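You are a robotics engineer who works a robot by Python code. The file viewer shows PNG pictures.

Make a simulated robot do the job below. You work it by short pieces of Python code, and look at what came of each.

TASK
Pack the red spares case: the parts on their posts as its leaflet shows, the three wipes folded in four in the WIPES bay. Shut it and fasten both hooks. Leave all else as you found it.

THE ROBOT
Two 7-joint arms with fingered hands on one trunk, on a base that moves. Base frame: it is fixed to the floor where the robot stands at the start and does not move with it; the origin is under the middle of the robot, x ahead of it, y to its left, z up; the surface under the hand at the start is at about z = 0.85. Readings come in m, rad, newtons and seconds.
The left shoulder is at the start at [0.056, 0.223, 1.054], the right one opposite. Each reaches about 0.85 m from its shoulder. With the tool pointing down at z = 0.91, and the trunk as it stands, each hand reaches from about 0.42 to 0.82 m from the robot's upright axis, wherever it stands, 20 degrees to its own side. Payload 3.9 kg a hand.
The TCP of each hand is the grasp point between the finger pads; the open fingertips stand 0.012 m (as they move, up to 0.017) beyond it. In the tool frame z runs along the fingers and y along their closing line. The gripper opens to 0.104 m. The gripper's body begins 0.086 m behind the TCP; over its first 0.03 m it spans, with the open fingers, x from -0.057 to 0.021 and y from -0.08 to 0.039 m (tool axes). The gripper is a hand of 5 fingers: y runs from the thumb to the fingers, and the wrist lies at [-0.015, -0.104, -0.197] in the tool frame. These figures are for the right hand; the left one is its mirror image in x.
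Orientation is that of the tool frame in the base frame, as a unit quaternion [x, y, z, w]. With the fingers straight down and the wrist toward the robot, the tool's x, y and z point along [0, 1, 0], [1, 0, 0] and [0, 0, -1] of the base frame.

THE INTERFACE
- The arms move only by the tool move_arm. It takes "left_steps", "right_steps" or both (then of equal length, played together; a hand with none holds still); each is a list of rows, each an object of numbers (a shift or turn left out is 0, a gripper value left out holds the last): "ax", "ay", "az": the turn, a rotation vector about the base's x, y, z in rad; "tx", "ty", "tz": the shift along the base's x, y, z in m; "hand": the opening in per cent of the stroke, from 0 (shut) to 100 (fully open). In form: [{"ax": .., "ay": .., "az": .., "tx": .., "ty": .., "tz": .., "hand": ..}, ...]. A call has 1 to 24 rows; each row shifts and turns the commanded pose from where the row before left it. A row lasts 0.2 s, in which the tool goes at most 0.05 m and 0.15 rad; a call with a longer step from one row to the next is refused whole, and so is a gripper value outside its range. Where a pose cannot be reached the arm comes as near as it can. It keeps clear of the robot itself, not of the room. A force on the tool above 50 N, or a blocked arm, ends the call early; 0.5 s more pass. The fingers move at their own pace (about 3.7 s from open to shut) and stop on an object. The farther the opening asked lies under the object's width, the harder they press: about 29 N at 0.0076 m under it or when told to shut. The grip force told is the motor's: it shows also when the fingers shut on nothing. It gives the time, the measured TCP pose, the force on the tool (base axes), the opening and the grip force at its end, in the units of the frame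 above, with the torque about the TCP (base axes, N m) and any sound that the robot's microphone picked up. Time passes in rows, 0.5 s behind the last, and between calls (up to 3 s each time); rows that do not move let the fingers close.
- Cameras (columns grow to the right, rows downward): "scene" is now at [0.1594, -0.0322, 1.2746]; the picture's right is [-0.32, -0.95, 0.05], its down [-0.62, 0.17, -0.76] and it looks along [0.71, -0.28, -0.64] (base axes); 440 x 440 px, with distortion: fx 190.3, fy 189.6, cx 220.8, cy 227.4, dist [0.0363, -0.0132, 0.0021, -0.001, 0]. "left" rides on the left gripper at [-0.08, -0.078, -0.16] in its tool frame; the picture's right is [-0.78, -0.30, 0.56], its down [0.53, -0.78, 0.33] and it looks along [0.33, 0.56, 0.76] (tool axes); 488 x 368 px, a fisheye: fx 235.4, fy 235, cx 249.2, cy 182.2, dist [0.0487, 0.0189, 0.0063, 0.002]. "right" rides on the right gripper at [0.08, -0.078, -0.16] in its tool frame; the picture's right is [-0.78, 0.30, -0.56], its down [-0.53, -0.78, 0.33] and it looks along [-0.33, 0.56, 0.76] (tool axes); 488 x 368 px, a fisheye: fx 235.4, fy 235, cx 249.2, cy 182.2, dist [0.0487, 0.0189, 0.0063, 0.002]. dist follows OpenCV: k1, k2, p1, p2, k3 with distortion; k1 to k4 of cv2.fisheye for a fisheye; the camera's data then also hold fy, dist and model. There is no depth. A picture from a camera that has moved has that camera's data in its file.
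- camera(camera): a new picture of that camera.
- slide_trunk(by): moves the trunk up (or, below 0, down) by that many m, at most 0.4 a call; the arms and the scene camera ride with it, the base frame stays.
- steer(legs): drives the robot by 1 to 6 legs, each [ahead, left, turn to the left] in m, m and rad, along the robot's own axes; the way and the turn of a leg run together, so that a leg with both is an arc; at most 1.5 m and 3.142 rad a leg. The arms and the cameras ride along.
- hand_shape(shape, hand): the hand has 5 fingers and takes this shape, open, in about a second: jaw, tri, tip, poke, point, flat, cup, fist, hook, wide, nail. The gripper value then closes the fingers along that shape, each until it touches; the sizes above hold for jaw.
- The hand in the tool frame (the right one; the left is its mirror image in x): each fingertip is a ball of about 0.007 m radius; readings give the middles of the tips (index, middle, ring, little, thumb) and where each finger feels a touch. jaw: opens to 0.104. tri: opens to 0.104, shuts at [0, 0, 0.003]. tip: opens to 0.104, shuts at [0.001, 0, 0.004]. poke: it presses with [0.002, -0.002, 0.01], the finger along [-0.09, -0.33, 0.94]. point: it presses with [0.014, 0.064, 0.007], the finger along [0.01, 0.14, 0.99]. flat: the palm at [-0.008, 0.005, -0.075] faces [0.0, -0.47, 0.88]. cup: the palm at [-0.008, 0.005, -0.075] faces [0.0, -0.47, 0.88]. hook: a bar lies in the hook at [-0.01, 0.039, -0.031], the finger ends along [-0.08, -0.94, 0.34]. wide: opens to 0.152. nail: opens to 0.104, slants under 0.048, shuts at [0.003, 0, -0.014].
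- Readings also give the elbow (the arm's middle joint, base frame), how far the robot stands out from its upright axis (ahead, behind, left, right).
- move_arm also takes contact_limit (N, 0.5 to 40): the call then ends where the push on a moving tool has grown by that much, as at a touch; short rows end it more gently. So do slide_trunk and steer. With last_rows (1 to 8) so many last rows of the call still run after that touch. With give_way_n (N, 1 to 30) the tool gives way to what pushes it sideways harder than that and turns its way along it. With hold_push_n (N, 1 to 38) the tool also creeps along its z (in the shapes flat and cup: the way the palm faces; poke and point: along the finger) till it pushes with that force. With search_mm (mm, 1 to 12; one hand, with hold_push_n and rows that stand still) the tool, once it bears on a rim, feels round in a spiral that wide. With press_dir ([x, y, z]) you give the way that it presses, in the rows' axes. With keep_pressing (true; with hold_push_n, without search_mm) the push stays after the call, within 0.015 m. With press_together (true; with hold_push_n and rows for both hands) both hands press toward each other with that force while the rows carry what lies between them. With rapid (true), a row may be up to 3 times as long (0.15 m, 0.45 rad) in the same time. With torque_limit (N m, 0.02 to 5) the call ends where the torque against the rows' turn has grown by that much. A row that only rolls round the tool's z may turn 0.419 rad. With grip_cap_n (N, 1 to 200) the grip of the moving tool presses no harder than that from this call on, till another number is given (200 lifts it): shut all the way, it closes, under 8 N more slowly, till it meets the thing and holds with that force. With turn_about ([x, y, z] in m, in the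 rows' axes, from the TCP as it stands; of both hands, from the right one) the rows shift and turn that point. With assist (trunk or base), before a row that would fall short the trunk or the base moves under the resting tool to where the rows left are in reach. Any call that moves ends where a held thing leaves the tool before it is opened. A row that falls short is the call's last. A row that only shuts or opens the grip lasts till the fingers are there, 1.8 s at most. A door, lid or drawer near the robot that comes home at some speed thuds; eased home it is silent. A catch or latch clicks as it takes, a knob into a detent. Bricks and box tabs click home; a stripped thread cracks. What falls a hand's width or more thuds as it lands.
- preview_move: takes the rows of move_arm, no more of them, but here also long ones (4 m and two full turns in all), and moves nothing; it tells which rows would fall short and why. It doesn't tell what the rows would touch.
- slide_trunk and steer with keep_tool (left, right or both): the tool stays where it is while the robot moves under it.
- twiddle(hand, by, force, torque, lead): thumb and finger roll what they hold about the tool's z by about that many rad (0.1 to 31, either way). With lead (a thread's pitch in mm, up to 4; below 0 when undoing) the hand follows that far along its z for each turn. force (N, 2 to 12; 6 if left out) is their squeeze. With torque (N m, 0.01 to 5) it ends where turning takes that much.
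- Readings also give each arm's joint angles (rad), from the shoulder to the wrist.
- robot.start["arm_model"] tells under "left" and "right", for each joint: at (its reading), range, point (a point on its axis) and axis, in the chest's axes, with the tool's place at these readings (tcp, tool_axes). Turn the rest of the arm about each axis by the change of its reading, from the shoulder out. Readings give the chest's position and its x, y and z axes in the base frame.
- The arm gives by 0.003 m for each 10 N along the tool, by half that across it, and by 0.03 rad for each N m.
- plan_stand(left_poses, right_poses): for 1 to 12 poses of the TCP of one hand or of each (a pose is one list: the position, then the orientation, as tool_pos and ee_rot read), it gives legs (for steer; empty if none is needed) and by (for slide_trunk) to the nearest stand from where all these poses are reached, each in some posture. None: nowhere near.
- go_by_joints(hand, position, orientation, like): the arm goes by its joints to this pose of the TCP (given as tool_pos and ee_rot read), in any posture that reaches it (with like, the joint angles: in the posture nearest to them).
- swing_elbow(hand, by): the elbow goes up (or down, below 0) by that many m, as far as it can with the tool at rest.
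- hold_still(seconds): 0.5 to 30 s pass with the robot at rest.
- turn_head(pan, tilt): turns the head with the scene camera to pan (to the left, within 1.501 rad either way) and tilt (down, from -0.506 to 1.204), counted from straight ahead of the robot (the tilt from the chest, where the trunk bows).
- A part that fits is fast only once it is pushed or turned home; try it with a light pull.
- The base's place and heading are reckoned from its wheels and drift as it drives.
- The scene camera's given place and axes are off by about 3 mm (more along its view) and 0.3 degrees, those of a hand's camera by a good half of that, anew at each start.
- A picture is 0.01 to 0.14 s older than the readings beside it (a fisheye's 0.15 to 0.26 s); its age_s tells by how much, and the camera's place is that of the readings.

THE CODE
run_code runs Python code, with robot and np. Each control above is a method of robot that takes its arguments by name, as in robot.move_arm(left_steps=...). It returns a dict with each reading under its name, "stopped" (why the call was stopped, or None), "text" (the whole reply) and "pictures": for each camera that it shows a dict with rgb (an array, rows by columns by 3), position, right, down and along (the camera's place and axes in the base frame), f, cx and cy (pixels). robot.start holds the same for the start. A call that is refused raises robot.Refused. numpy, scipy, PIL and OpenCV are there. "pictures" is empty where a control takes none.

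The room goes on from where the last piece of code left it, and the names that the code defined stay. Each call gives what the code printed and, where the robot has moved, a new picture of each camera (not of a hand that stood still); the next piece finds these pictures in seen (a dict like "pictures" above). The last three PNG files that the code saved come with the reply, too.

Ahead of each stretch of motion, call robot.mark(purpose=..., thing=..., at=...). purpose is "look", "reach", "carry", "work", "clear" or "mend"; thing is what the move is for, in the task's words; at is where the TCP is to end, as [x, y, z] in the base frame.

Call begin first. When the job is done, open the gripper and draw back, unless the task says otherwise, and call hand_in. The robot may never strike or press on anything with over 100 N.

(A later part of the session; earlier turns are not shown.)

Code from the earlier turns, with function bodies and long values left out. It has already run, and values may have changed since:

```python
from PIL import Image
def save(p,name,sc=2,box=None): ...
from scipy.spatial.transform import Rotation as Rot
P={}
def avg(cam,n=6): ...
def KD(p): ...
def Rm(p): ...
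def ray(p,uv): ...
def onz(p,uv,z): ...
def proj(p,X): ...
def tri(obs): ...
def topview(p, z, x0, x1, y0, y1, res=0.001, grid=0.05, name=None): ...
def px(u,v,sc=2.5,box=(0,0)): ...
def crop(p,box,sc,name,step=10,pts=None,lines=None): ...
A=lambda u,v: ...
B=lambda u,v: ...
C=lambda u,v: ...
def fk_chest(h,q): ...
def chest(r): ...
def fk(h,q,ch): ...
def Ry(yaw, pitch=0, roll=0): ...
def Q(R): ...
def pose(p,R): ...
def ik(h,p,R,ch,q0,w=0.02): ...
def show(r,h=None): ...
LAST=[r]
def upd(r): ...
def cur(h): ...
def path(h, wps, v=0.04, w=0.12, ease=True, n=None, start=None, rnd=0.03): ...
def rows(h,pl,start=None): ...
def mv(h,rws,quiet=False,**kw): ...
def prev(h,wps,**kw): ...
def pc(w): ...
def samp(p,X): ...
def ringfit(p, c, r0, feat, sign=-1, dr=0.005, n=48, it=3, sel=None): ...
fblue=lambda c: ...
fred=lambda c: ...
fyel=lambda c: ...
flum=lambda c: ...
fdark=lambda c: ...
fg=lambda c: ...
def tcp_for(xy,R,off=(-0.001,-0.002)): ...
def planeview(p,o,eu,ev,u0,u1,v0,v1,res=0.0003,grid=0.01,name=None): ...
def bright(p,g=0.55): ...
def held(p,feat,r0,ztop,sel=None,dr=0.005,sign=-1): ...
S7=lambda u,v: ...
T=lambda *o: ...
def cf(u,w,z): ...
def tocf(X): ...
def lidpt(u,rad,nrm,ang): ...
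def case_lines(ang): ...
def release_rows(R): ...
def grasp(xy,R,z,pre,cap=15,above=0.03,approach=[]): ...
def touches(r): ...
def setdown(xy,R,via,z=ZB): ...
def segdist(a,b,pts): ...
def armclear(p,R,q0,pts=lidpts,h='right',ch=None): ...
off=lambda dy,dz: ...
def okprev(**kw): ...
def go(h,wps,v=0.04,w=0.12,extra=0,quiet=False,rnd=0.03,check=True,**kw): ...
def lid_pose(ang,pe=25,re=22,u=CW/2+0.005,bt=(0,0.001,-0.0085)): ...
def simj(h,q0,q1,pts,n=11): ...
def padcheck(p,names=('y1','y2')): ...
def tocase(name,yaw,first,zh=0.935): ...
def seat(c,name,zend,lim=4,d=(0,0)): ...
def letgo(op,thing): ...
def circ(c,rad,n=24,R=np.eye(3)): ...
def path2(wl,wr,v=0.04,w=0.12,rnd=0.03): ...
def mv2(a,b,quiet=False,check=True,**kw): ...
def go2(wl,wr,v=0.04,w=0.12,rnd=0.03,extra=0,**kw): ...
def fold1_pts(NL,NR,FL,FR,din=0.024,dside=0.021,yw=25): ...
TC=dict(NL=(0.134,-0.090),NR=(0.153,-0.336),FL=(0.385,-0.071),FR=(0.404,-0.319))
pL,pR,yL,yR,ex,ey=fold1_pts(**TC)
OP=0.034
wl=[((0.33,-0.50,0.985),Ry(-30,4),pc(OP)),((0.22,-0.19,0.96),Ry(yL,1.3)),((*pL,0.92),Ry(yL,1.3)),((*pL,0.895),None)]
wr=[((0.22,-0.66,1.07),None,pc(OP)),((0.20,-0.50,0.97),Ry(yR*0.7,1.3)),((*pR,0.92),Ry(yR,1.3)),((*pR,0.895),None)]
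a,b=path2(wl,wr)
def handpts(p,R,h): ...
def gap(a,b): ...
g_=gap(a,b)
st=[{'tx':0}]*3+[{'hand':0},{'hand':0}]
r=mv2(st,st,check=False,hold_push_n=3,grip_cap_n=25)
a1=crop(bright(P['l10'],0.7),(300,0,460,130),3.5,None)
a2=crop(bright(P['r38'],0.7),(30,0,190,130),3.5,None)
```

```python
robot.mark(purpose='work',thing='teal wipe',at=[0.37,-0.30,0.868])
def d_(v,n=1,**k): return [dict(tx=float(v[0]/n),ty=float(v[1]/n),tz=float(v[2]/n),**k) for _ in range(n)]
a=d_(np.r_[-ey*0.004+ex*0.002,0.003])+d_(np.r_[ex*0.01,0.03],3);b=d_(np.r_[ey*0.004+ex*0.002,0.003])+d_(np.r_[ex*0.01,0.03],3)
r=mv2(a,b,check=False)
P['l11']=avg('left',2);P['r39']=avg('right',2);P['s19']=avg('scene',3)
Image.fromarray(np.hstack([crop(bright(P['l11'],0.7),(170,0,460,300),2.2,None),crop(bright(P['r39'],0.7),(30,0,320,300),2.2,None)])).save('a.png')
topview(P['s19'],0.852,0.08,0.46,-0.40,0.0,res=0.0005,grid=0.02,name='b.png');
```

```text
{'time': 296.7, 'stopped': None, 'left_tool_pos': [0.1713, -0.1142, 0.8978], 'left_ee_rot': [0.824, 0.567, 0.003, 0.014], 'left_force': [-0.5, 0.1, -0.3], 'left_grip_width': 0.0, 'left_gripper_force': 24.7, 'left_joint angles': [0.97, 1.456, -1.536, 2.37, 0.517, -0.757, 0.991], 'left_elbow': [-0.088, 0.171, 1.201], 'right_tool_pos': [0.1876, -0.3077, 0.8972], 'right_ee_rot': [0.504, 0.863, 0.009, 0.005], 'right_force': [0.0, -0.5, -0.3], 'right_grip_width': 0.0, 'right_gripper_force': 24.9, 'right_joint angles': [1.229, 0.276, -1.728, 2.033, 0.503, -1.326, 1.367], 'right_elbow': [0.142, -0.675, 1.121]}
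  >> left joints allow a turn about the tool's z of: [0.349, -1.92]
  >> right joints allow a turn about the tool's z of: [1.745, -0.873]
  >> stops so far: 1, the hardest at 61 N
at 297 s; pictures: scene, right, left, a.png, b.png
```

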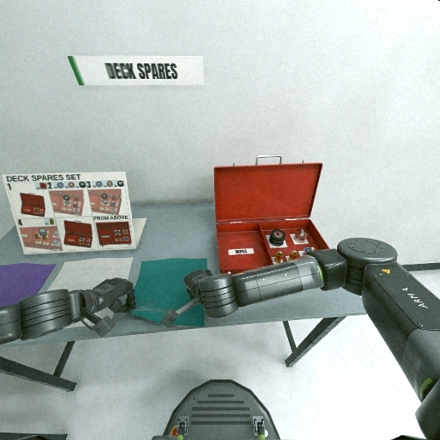

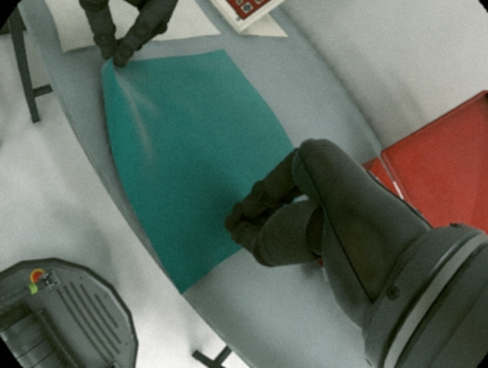

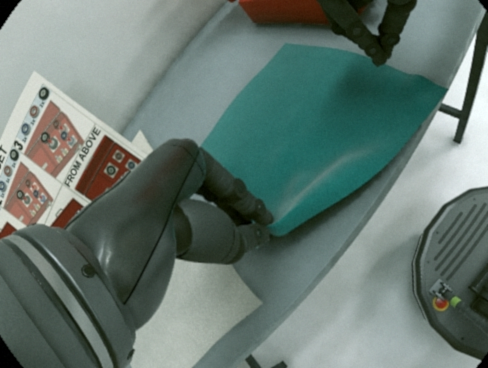

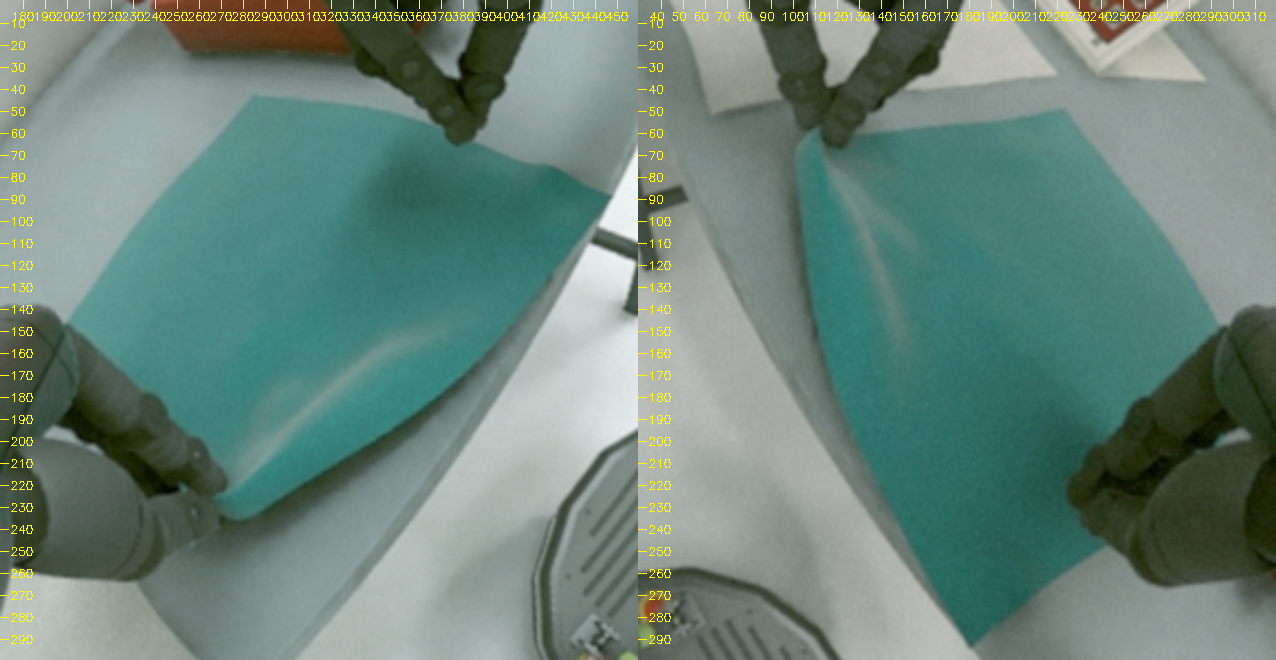

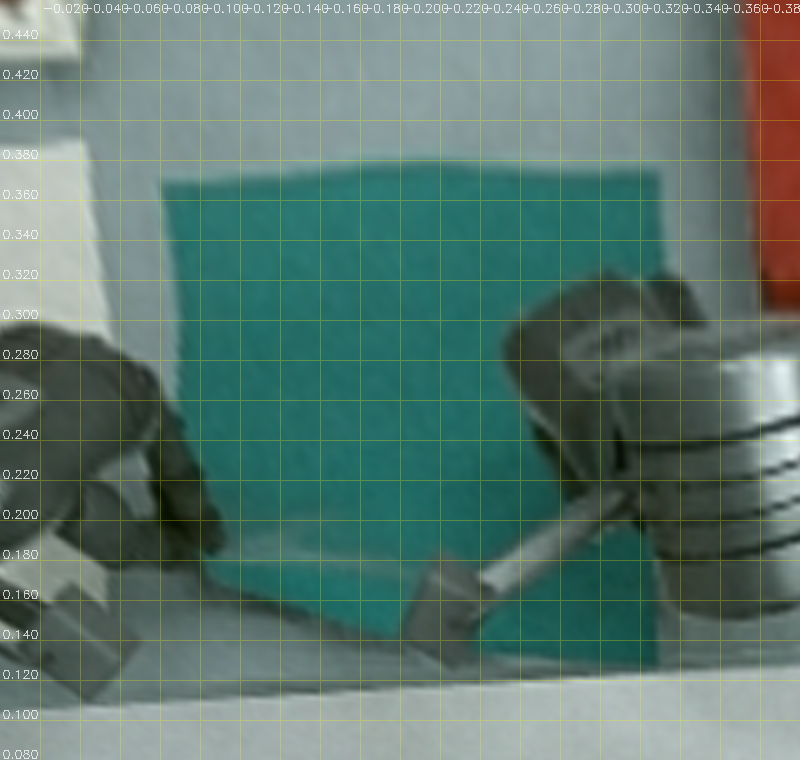

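```python
a1=crop(bright(P['r39'],0.55),(80,20,160,100),7,None);a2=crop(bright(P['l11'],0.55),(225,185,305,265),7,None)
Image.fromarray(np.hstack([a1,a2])).save('a.png')
a1=crop(bright(P['l10'],0.55),(345,15,425,95),7,None);a2=crop(bright(P['r38'],0.55),(185,185,265,265),7,None)
Image.fromarray(np.hstack([a1,a2])).save('b.png')
a1=crop(bright(P['r38'],0.55),(80,20,160,100),7,None);a2=crop(bright(P['l10'],0.55),(225,185,305,265),7,None)
Image.fromarray(np.hstack([a1,a2])).save('c.png')
print(LAST[0]['text'])
```

```text
time: 296.7
left_tool_pos: [0.1713, -0.1142, 0.8978]
left_ee_rot: [0.824, 0.567, 0.003, 0.014]
left_force: [-0.5, 0.1, -0.3]
left_torque: [-0.04, -0.11, 0.02]
left_grip_width: 0.0
left_gripper_force: 24.7
left_shape: tri
left_fingertips: [[-0.0094, 0.0033, 0.0038], [0.0087, 0.001, 0.0035], [0.0249, -0.0035, -0.0653], [0.0367, -0.0052, -0.0708], [-0.0002, -0.0057, 0.0027]]
left_joint angles: [0.97, 1.456, -1.536, 2.37, 0.517, -0.757, 0.991]
left_elbow: [-0.088, 0.171, 1.201]
right_tool_pos: [0.1876, -0.3077, 0.8972]
right_ee_rot: [0.504, 0.863, 0.009, 0.005]
right_force: [0.0, -0.5, -0.3]
right_torque: [0.09, 0.0, 0.01]
right_grip_width: 0.0
right_gripper_force: 24.9
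right_shape: tri
right_fingertips: [[0.0076, -0.0016, 0.0028], [-0.0101, -0.0047, 0.0003], [-0.0248, -0.0031, -0.0657], [-0.0371, -0.0058, -0.0698], [0.0002, -0.0055, 0.0017]]
right_joint angles: [1.229, 0.276, -1.728, 2.033, 0.503, -1.326, 1.367]
right_elbow: [0.142, -0.675, 1.121]
left joints allow a turn about the tool's z of: [0.349, -1.92]
right joints allow a turn about the tool's z of: [1.745, -0.873]
trunk travel left (down, up): [-0.348, 0.044]
robot x, y, heading: [-0.1683, -0.3715, -0.029]
stands out: [0.4, 0.34, 0.62, 0.35]
chest position: [-0.1895, -0.3707, 1.2334]
chest axes: [[0.9996, -0.0267, -0.0085], [0.0267, 0.9996, -0.0017], [0.0085, 0.0014, 1.0]]
head pan, tilt: [0.002, 0.749]
stops so far: 1, the hardest at 61 N
at 297 s; pictures: a.png, b.png, c.png
```

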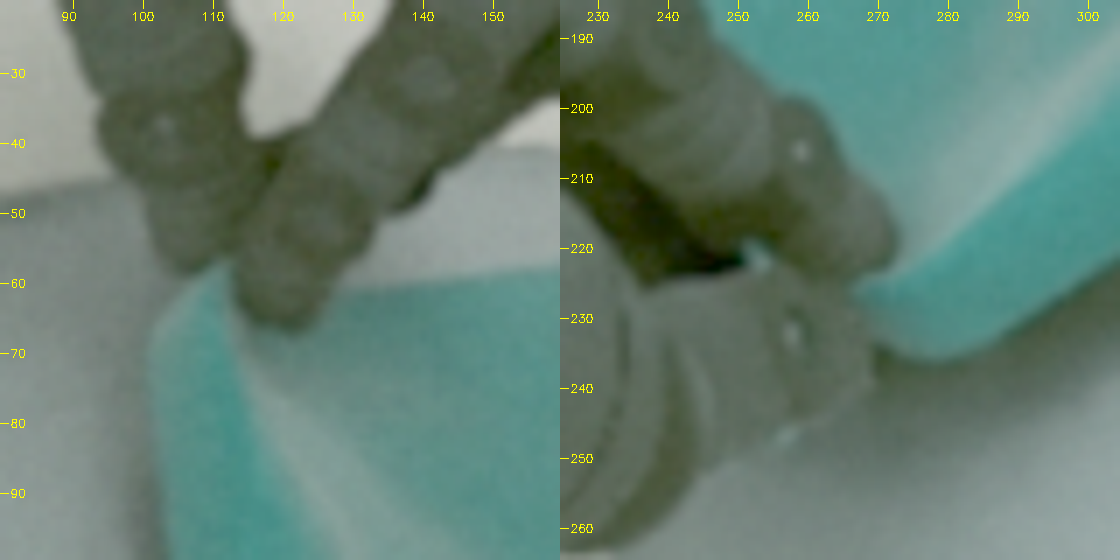

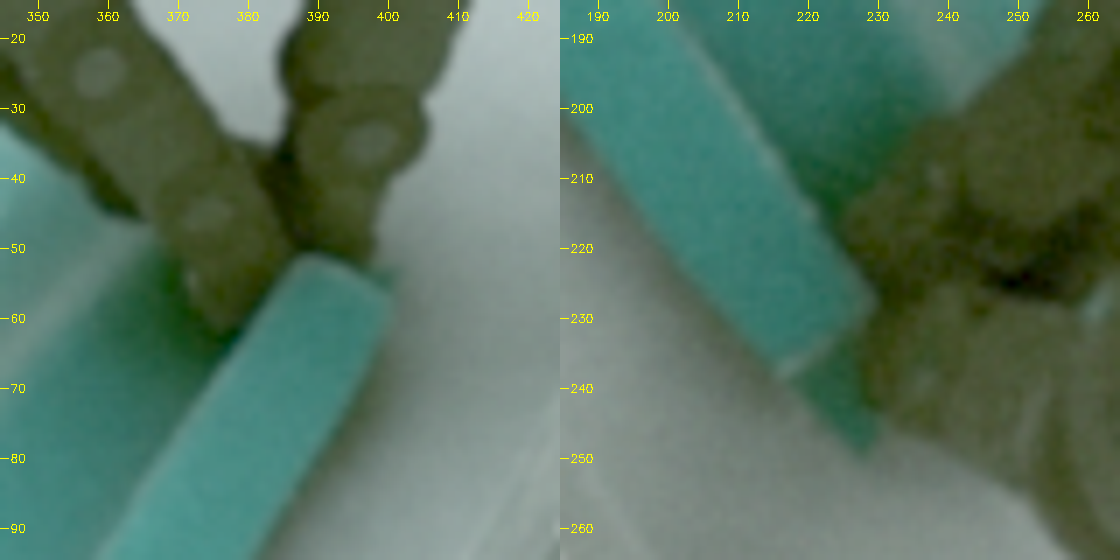

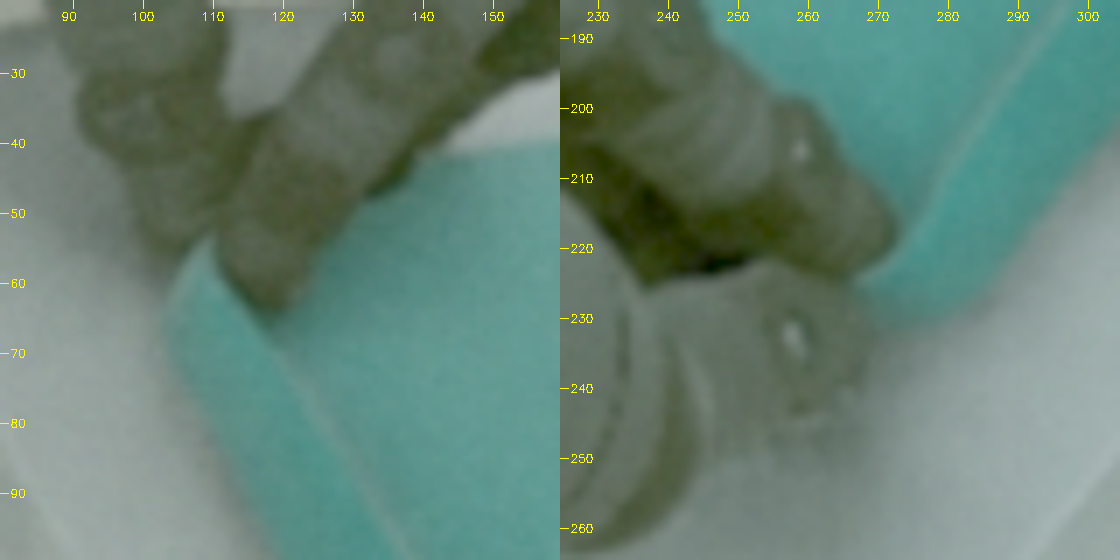

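```python
p=P['r39']
print('corner',onz(p,(183,292.5),0.852),'right edge',onz(p,(241,248),0.852),'near edge',onz(p,(150,247),0.852),'table edge',onz(p,(200,305),0.851),onz(p,(225,333),0.851))
a1=topview(p,0.852,0.09,0.25,-0.38,-0.22,res=0.0003,grid=0.01);a2=topview(P['r38'],0.852,0.09,0.25,-0.38,-0.22,res=0.0003,grid=0.01)
Image.fromarray(np.hstack([a1,a2])).save('a.png')
```

```text
corner [ 0.1257 -0.3294  0.852 ] right edge [ 0.1999 -0.3326  0.852 ] near edge [ 0.1246 -0.2813  0.852 ] table edge [ 0.1315 -0.3484  0.851 ] [ 0.1335 -0.3854  0.851 ]
at 297 s; pictures: a.png
```

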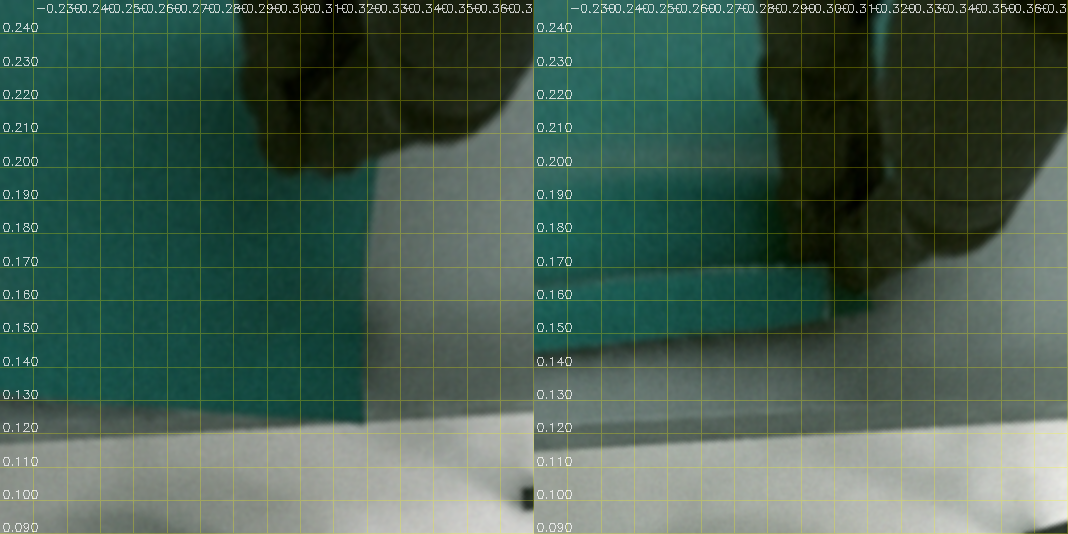

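```python
robot.mark(purpose='mend',thing='teal wipe',at=[0.162,-0.307,0.863])
Rr=Ry(11,1.3)
r=go('right',[((0.17,-0.307,0.89),Rr,pc(0.034)),((0.162,-0.307,0.88),None),((0.162,-0.307,0.8645),None)],v=0.006,w=0.1,quiet=True,rnd=0.005)
print(r['right_force'],r['right_tool_pos'],r['right_grip_width'])
r=mv('right',[{'tx':0}]*4+[{'hand':0},{'hand':0}],hold_push_n=3,grip_cap_n=12);print(r['right_fingertips'])
P['l12']=avg('left',2);P['r40']=avg('right',2)
a1=crop(bright(P['l12'],0.55),(350,20,470,140),4.7,None);a2=crop(bright(P['r40'],0.55),(165,170,285,290),4.7,None)
Image.fromarray(np.hstack([a1,a2])).save('b.png')
```

```text
[-0.1, -0.4, -0.1] [0.1621, -0.3069, 0.864] 0.0356
{'time': 302.6, 'stopped': None, 'right_tool_pos': [0.162, -0.3063, 0.8645], 'right_ee_rot': [0.635, 0.772, 0.009, 0.007], 'right_force': [-0.4, 0.0, 2.5], 'right_grip_width': 0.0, 'right_gripper_force': 12.5, 'right_joint angles': [1.107, 0.161, -1.768, 2.005, 0.367, -1.611, 1.681], 'right_elbow': [0.132, -0.637, 1.08]}
  >> right joints allow a turn about the tool's z of: [1.396, -1.396]
  >> stops so far: 1, the hardest at 61 N
[[0.0085, -0.0021, 0.0035], [-0.0072, 0.0023, 0.0056], [-0.0253, -0.0073, -0.0625], [-0.0359, -0.0079, -0.0674], [-0.0008, -0.0116, 0.004]]
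at 303 s; pictures: scene, right, b.png
```

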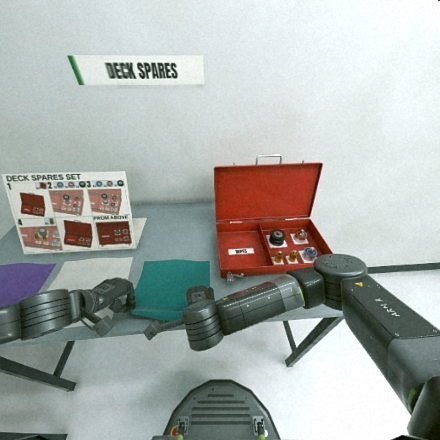

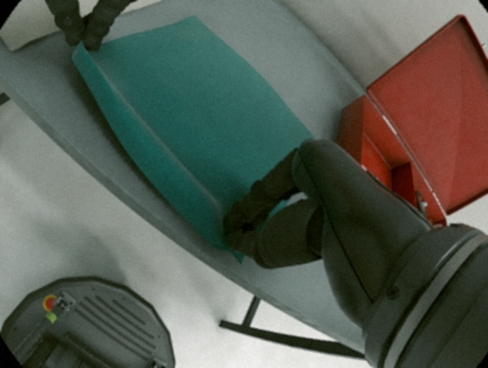

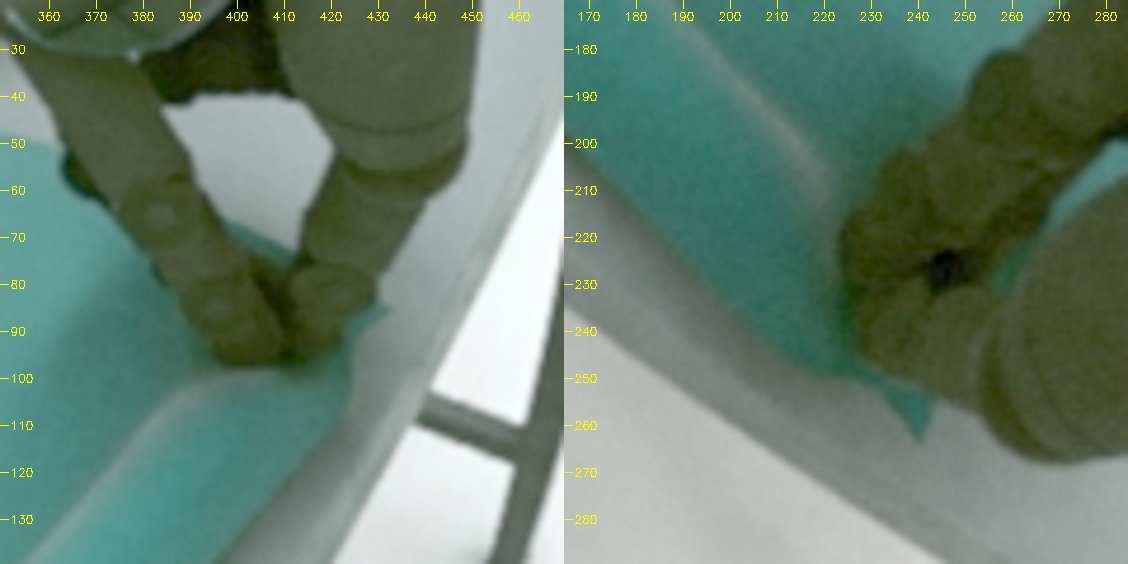

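```python
r=mv('right',d_((0.004,0.002,0.02),3));print(r['right_fingertips'])
P['l13']=avg('left',2);P['r41']=avg('right',2)
a1=crop(bright(P['l13'],0.55),(350,20,470,140),4.7,None);a2=crop(bright(P['r41'],0.55),(165,170,285,290),4.7,None)
Image.fromarray(np.hstack([a1,a2])).save('b.png')
```

```text
{'time': 303.6, 'stopped': None, 'right_tool_pos': [0.1656, -0.3048, 0.8835], 'right_ee_rot': [0.635, 0.772, 0.009, 0.008], 'right_force': [0.0, -0.6, -0.2], 'right_grip_width': 0.0, 'right_gripper_force': 12.0, 'right_joint angles': [1.129, 0.157, -1.728, 2.026, 0.407, -1.641, 1.66], 'right_elbow': [0.136, -0.636, 1.088]}
  >> right joints allow a turn about the tool's z of: [1.396, -1.396]
  >> stops so far: 1, the hardest at 61 N
[[0.008, -0.0038, 0.0019], [-0.0072, 0.0023, 0.0056], [-0.0253, -0.0051, -0.0649], [-0.0361, -0.0053, -0.0696], [0.0004, -0.0101, 0.0039]]
at 304 s; pictures: scene, right, b.png
```

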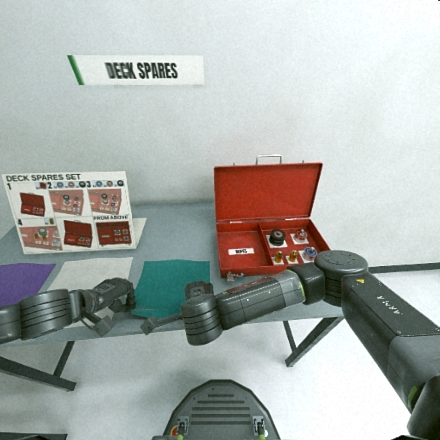

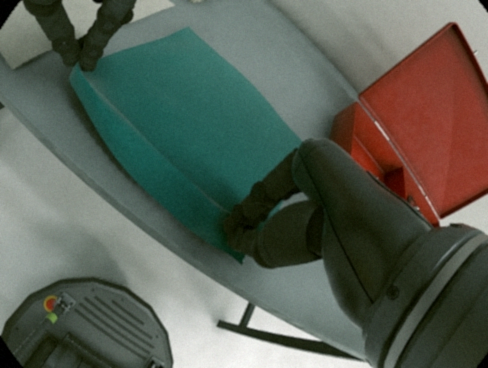

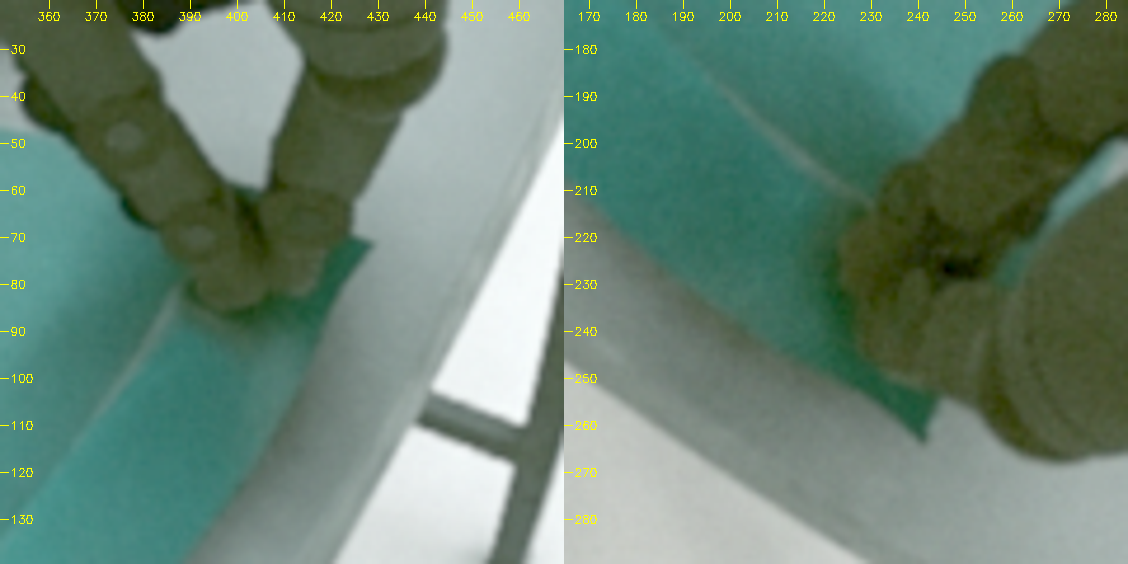

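```python
def mask_corners(p,col,z=0.852,box=(0.08,0.5,-0.45,0.55)):
    pass
p=avg('scene',3);P['s20']=p
print('FL',onz(P['r41'],(187.5,27),0.852),'FR',onz(P['l13'],(286,43.5),0.852))
topview(p,0.852,0.08,0.46,-0.40,0.0,res=0.0005,grid=0.02,name='b.png');
def arc_rows(h,end,hmax,rot_axis,rot_deg,n=14,z0=0.862,zend=0.876,th0=None):
    p0,R0_=cur(h);end=np.array(end);out=[]
    th0=np.arcsin(np.clip((p0[2]-z0)/hmax,0,0.95)) if th0 is None else th0
    th1=np.pi-np.arcsin(np.clip((zend-z0)/hmax,0,0.95))
    wts=np.ones(n);wts[0]=0.6;wts[-1]=0.4;wts[-2]=0.7;fs=np.cumsum(wts)/wts.sum()
    for f in fs:
        th=th0+(th1-th0)*f;s_=(np.cos(th0)-np.cos(th))/(np.cos(th0)-np.cos(th1))
        out.append((np.r_[p0[:2]+(end-p0[:2])*s_,z0+hmax*np.sin(th)],Rot.from_rotvec(np.array(rot_axis)*np.radians(rot_deg)*f).as_matrix()@R0_,None))
    return rows(h,out)
a=arc_rows('left',(0.343,-0.103),0.078,(0,1,0),35);b=arc_rows('right',(0.337,-0.303),0.066,(0,1,0),35)
print(gap(a,b));print(robot.preview_move(left_steps=a,right_steps=b)['text'])
```

```text
FL [ 0.3605 -0.0923  0.852 ] FR [ 0.369 -0.331  0.852]
[0.026 0.027 0.028 0.028 0.029 0.03  0.031 0.032 0.032 0.033 0.033 0.034 0.034 0.034]
every row is in reach
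left fingertips at the last pose, as now bent (base frame): [[0.34, -0.113, 0.873], [0.344, -0.095, 0.87], [0.383, -0.077, 0.926], [0.389, -0.066, 0.929], [0.336, -0.101, 0.876]]
right fingertips at the last pose, as now bent (base frame): [[0.331, -0.296, 0.877], [0.337, -0.309, 0.87], [0.373, -0.329, 0.93], [0.377, -0.34, 0.933], [0.326, -0.305, 0.878]]
at 304 s; pictures: scene, b.png
```

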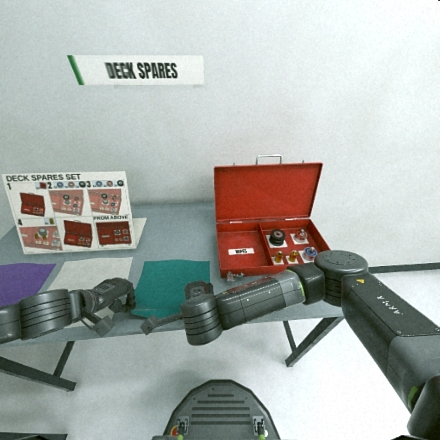

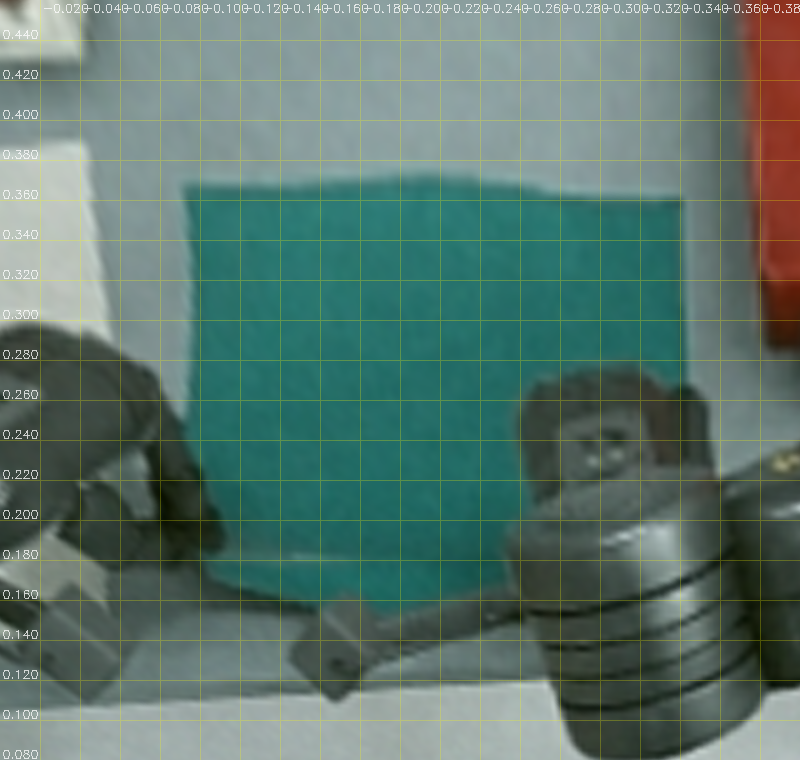

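```python
robot.mark(purpose='work',thing='teal wipe',at=[0.32,-0.314,0.877])
a=arc_rows('left',(0.338,-0.114),0.076,(0,1,0),35,zend=0.877);b=arc_rows('right',(0.320,-0.314),0.064,(0,1,0),35,zend=0.877)
r=mv2(a,b)
P['l14']=avg('left',2);P['r42']=avg('right',2)
Image.fromarray(np.hstack([crop(bright(P['l14'],0.7),(200,0,488,368),2.2,None),crop(bright(P['r42'],0.7),(0,0,288,368),2.2,None)])).save('a.png')
```

```text
{'time': 307.4, 'stopped': None, 'left_tool_pos': [0.3387, -0.1143, 0.8764], 'left_ee_rot': [0.787, 0.544, -0.244, -0.159], 'left_force': [-0.4, -0.5, -0.3], 'left_grip_width': 0.0, 'left_gripper_force': 25.1, 'left_joint angles': [1.232, 0.773, -1.429, 1.222, 1.573, -1.265, 0.138], 'left_elbow': [0.096, 0.057, 1.151], 'right_tool_pos': [0.3207, -0.3132, 0.8766], 'right_ee_rot': [0.61, 0.738, -0.182, -0.225], 'right_force': [0.1, 0.2, 0.1], 'right_grip_width': 0.0, 'right_gripper_force': 11.9, 'right_joint angles': [1.211, -0.007, -1.372, 0.988, 1.185, -1.4, 0.784], 'right_elbow': [0.152, -0.583, 1.119]}
  >> left joints allow a turn about the tool's z of: [0.873, -2.094]
  >> right joints allow a turn about the tool's z of: [0.873, -1.047]
  >> stops so far: 1, the hardest at 61 N
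at 307 s; pictures: scene, right, left, a.png
```

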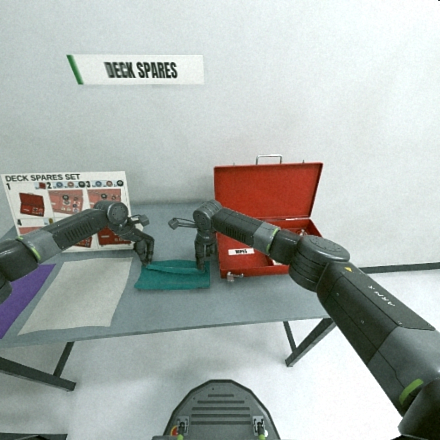

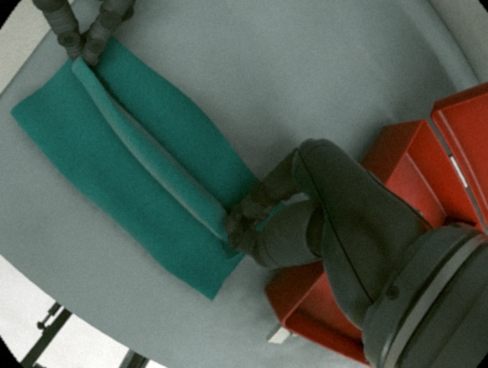

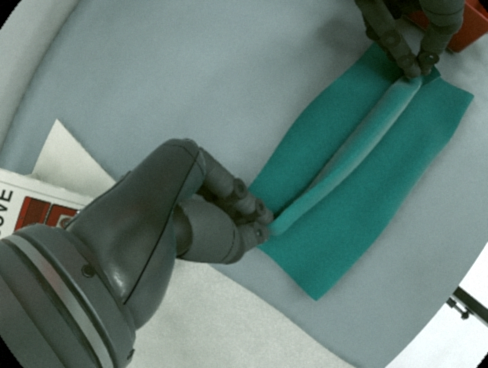

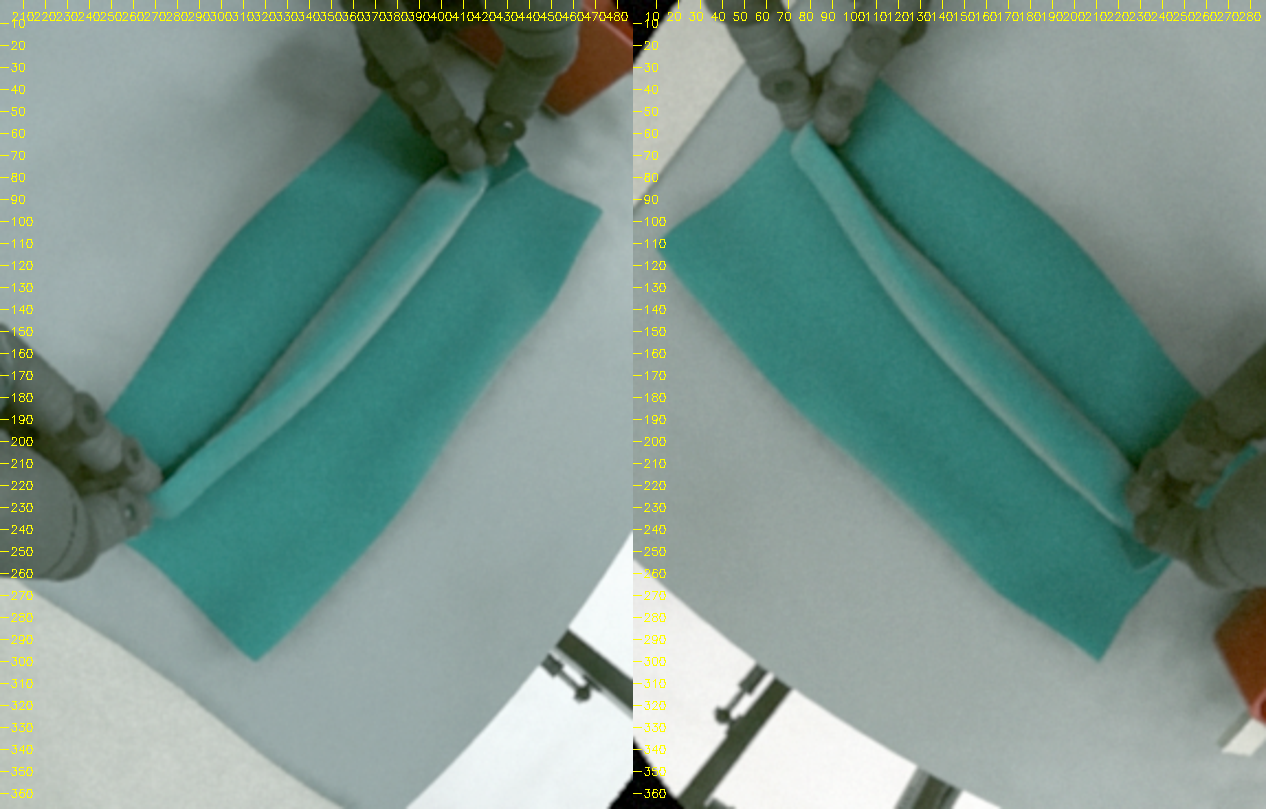

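```python
a1=topview(P['l14'],0.854,0.18,0.44,-0.40,-0.04,res=0.0006,grid=0.02);a2=topview(P['r42'],0.854,0.18,0.44,-0.40,-0.04,res=0.0006,grid=0.02)
Image.fromarray(np.hstack([a1,a2])).save('a.png')
T((P['l14'],np.array([315.5,299.5])),(P['r42'],np.array([12,111])));T((P['l14'],np.array([473,95])),(P['r42'],np.array([212,299])))
T((P['l14'],np.array([440,75])),(P['r42'],np.array([233,257])))
```

```text
[ 0.2541 -0.097   0.8738] [[-0.3 -0.4]
 [-0.4  0.3]]
[ 0.2519 -0.3381  0.8768] [[-0.3 -0.2]
 [-0.2  0.3]]
[ 0.2935 -0.3227  0.8821] [[-1.7 -1.6]
 [-1.9  1.7]]
at 307 s; pictures: a.png
```

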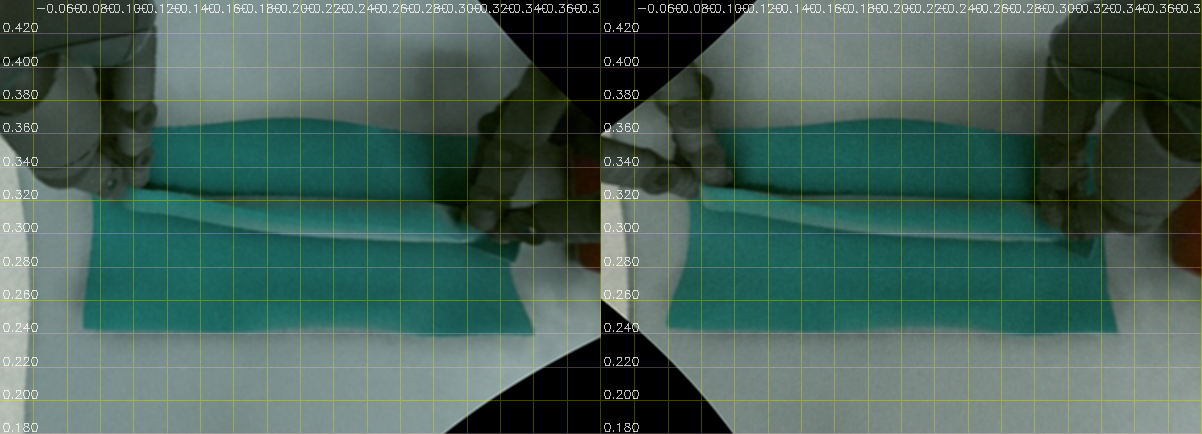

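```python
robot.mark(purpose='clear',thing='teal wipe',at=[0.335,-0.31,0.93])
a=[{'hand':pc(0.034)}]+d_((0.008,0,0.01))+d_((0.008,0,0.02))+d_((0,0,0.025));b=[{'hand':pc(0.034)}]+d_((0.008,0,0.01))+d_((0.008,0,0.02))+d_((0,0.003,0.025))
r=mv2(a+[{'tx':0}]*2,b+[{'tx':0}]*2)
P['l15']=avg('left',2);P['r43']=avg('right',2)
Image.fromarray(np.hstack([crop(bright(P['l15'],0.7),(200,0,488,368),2.2,None),crop(bright(P['r43'],0.7),(0,0,288,368),2.2,None)])).save('a.png')
```

```text
{'time': 309.9, 'stopped': None, 'left_tool_pos': [0.3541, -0.1136, 0.9312], 'left_ee_rot': [0.787, 0.544, -0.244, -0.159], 'left_force': [-0.4, 0.3, -0.2], 'left_grip_width': 0.0356, 'left_gripper_force': 0.1, 'left_joint angles': [1.321, 0.763, -1.393, 1.203, 1.595, -1.381, 0.141], 'left_elbow': [0.105, 0.055, 1.172], 'right_tool_pos': [0.3362, -0.3105, 0.9322], 'right_ee_rot': [0.61, 0.738, -0.182, -0.225], 'right_force': [0.0, -0.4, 0.0], 'right_grip_width': 0.0335, 'right_gripper_force': 0.1, 'right_joint angles': [1.312, -0.026, -1.344, 0.956, 1.25, -1.475, 0.766], 'right_elbow': [0.161, -0.577, 1.151]}
  >> left joints allow a turn about the tool's z of: [0.873, -2.094]
  >> right joints allow a turn about the tool's z of: [0.698, -1.047]
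  >> stops so far: 1, the hardest at 61 N
at 310 s; pictures: scene, right, left, a.png
```

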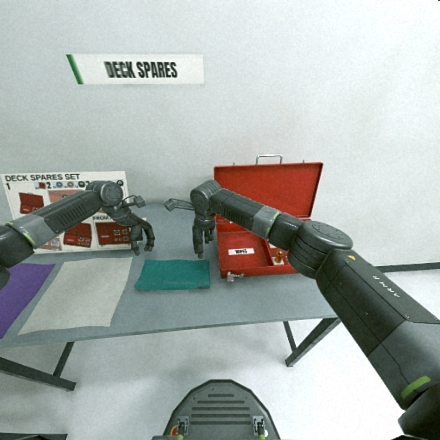

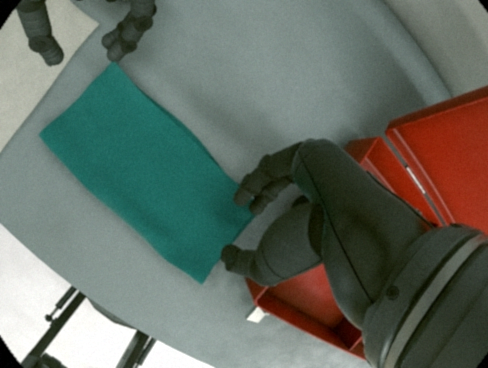

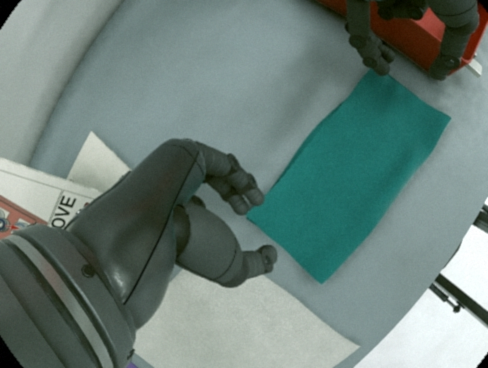

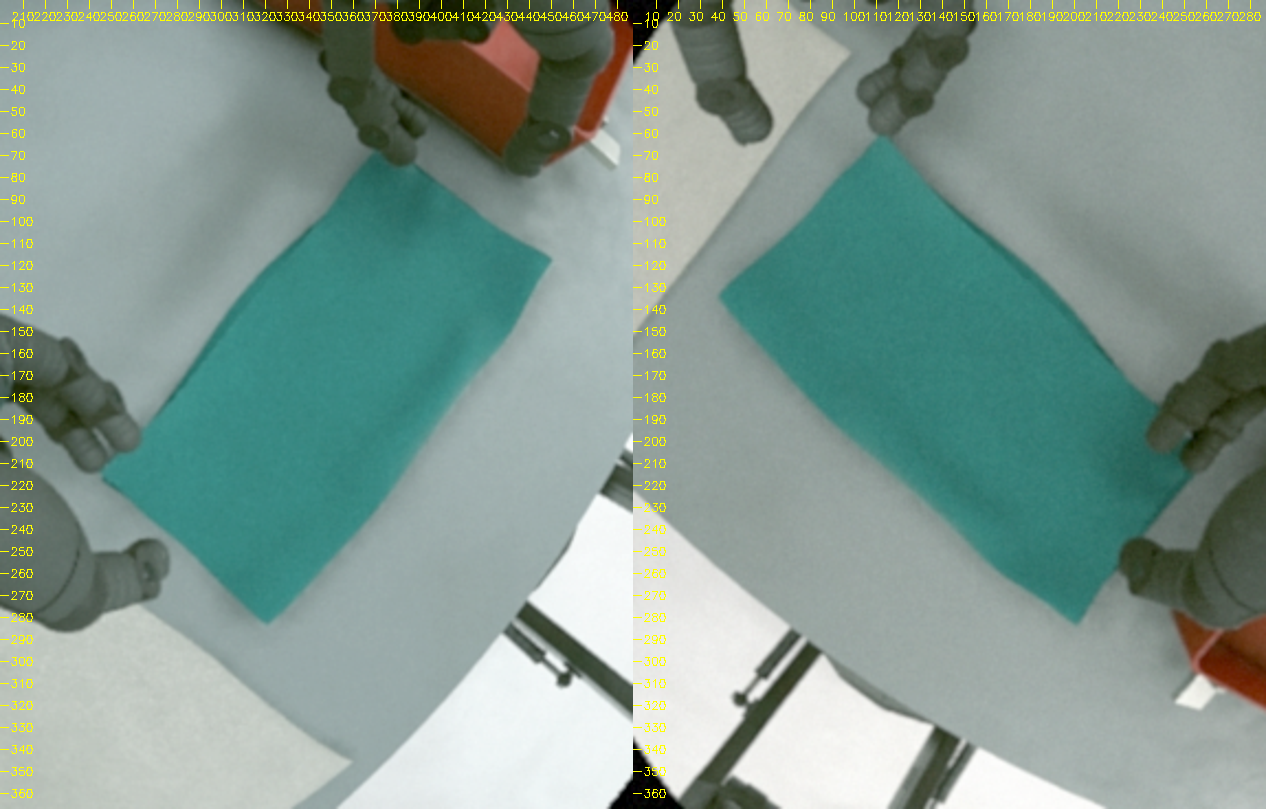

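```python
a1=topview(P['l15'],0.856,0.18,0.44,-0.40,-0.04,res=0.0006,grid=0.02);a2=topview(P['r43'],0.856,0.18,0.44,-0.40,-0.04,res=0.0006,grid=0.02)
Image.fromarray(np.hstack([a1,a2])).save('b.png')
robot.mark(purpose='reach',thing='teal wipe',at=[0.315,-0.313,0.866])
R2=Ry(-90,1.3)
wl=[((0.33,-0.18,0.945),Ry(-55,-12)),((0.316,-0.30,0.92),R2),((0.316,-0.313,0.895),R2)]
wr=[((0.29,-0.40,0.98),Ry(20,-10)),((0.22,-0.52,0.99),Ry(35,5))]
a,b=path2(wl,wr);print(gap(a,b));print(robot.preview_move(left_steps=a,right_steps=b)['text'])
```

```text
[0.032 0.037 0.044 0.054 0.065 0.079 0.094 0.119 0.139 0.14  0.142 0.146 0.152 0.156]
every row is in reach
left fingertips at the last pose, as now bent (base frame): [[0.308, -0.337, 0.892], [0.325, -0.337, 0.893], [0.341, -0.305, 0.95], [0.353, -0.304, 0.957], [0.316, -0.288, 0.892]]
right fingertips at the last pose, as now bent (base frame): [[0.234, -0.499, 0.987], [0.245, -0.513, 0.987], [0.224, -0.547, 1.043], [0.229, -0.557, 1.05], [0.199, -0.534, 0.984]]
at 310 s; pictures: scene, b.png
```

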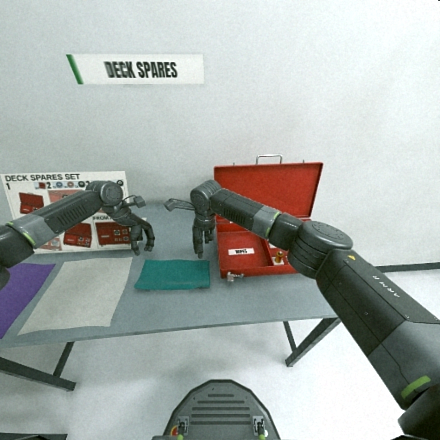

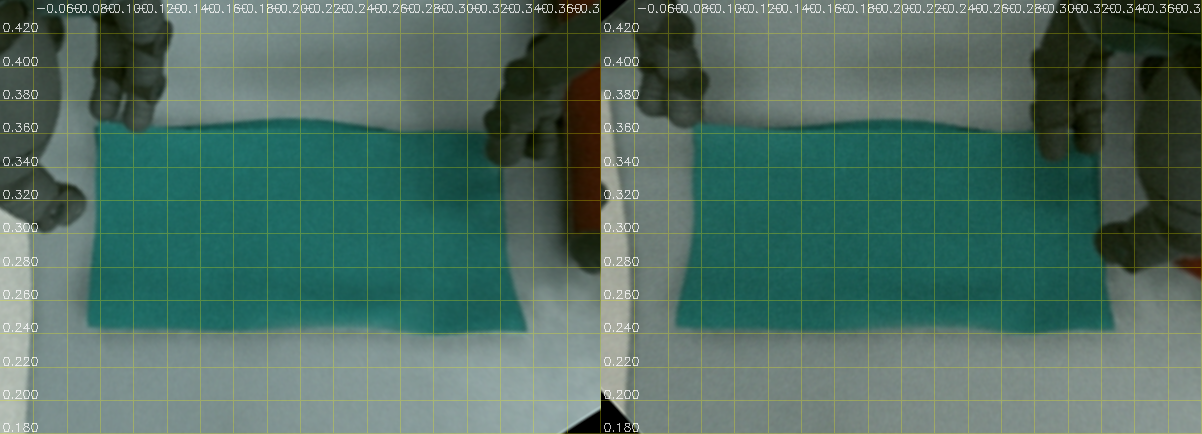

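```python
wl=[((0.33,-0.18,0.945),Ry(-55,-12)),((0.316,-0.30,0.92),R2),((0.316,-0.311,0.895),R2),((0.316,-0.311,0.868),R2)]
r=go2(wl,wr,quiet=True,rnd=0.015);print(r['left_force'],r['left_tool_pos'])
r=mv('left',[{'tx':0}]*5+[{'hand':0},{'hand':0}],hold_push_n=4,grip_cap_n=15);print(r['left_fingertips'])
P['l16']=avg('left',2);P['r44']=avg('right',2)
robot.mark(purpose='work',thing='teal wipe',at=[0.316,-0.125,0.885])
r=mv('left',d_((0,0.008,0.03),3))
P['l17']=avg('left',2);P['r45']=avg('right',2)
u,v=proj(P['r45'],r['left_tool_pos'])[0].astype(int)
Image.fromarray(np.hstack([crop(bright(P['r44'],0.6),(u-60,v-40,u+60,v+70),5,None),crop(bright(P['r45'],0.6),(u-60,v-40,u+60,v+70),5,None)])).save('a.png')
Image.fromarray(np.hstack([crop(bright(P['l16'],0.6),(200,150,380,330),3.3,None),crop(bright(P['l17'],0.6),(200,150,380,330),3.3,None)])).save('b.png')
```

```text
[-0.3, 0.6, -0.1] [0.3155, -0.3118, 0.8683]
{'time': 318.3, 'stopped': None, 'left_tool_pos': [0.3161, -0.3119, 0.8649], 'left_ee_rot': [1.0, 0.001, 0.001, 0.013], 'left_force': [0.0, 0.7, 3.5], 'left_grip_width': 0.0, 'left_gripper_force': 14.7, 'left_joint angles': [1.101, 0.585, -1.36, 1.408, 1.716, -0.983, -0.93], 'left_elbow': [0.115, 0.007, 1.105]}
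  >> left joints allow a turn about the tool's z of: [2.094, -3.491]
  >> stops so far: 1, the hardest at 61 N
[[-0.0071, 0.0033, 0.0037], [0.0062, 0.0028, 0.0037], [0.0245, -0.0074, -0.0628], [0.0355, -0.007, -0.0696], [0.0002, -0.0105, 0.0042]]
{'time': 319.4, 'stopped': None, 'left_tool_pos': [0.3153, -0.3037, 0.8929], 'left_ee_rot': [1.0, 0.001, 0.0, 0.012], 'left_force': [-0.2, 0.3, -0.2], 'left_grip_width': 0.0, 'left_gripper_force': 15.4, 'left_joint angles': [1.136, 0.623, -1.337, 1.464, 1.726, -1.026, -0.894], 'left_elbow': [0.113, 0.018, 1.117]}
  >> left joints allow a turn about the tool's z of: [2.269, -3.491]
  >> stops so far: 1, the hardest at 61 N
at 320 s; pictures: scene, right, left, a.png, b.png
```

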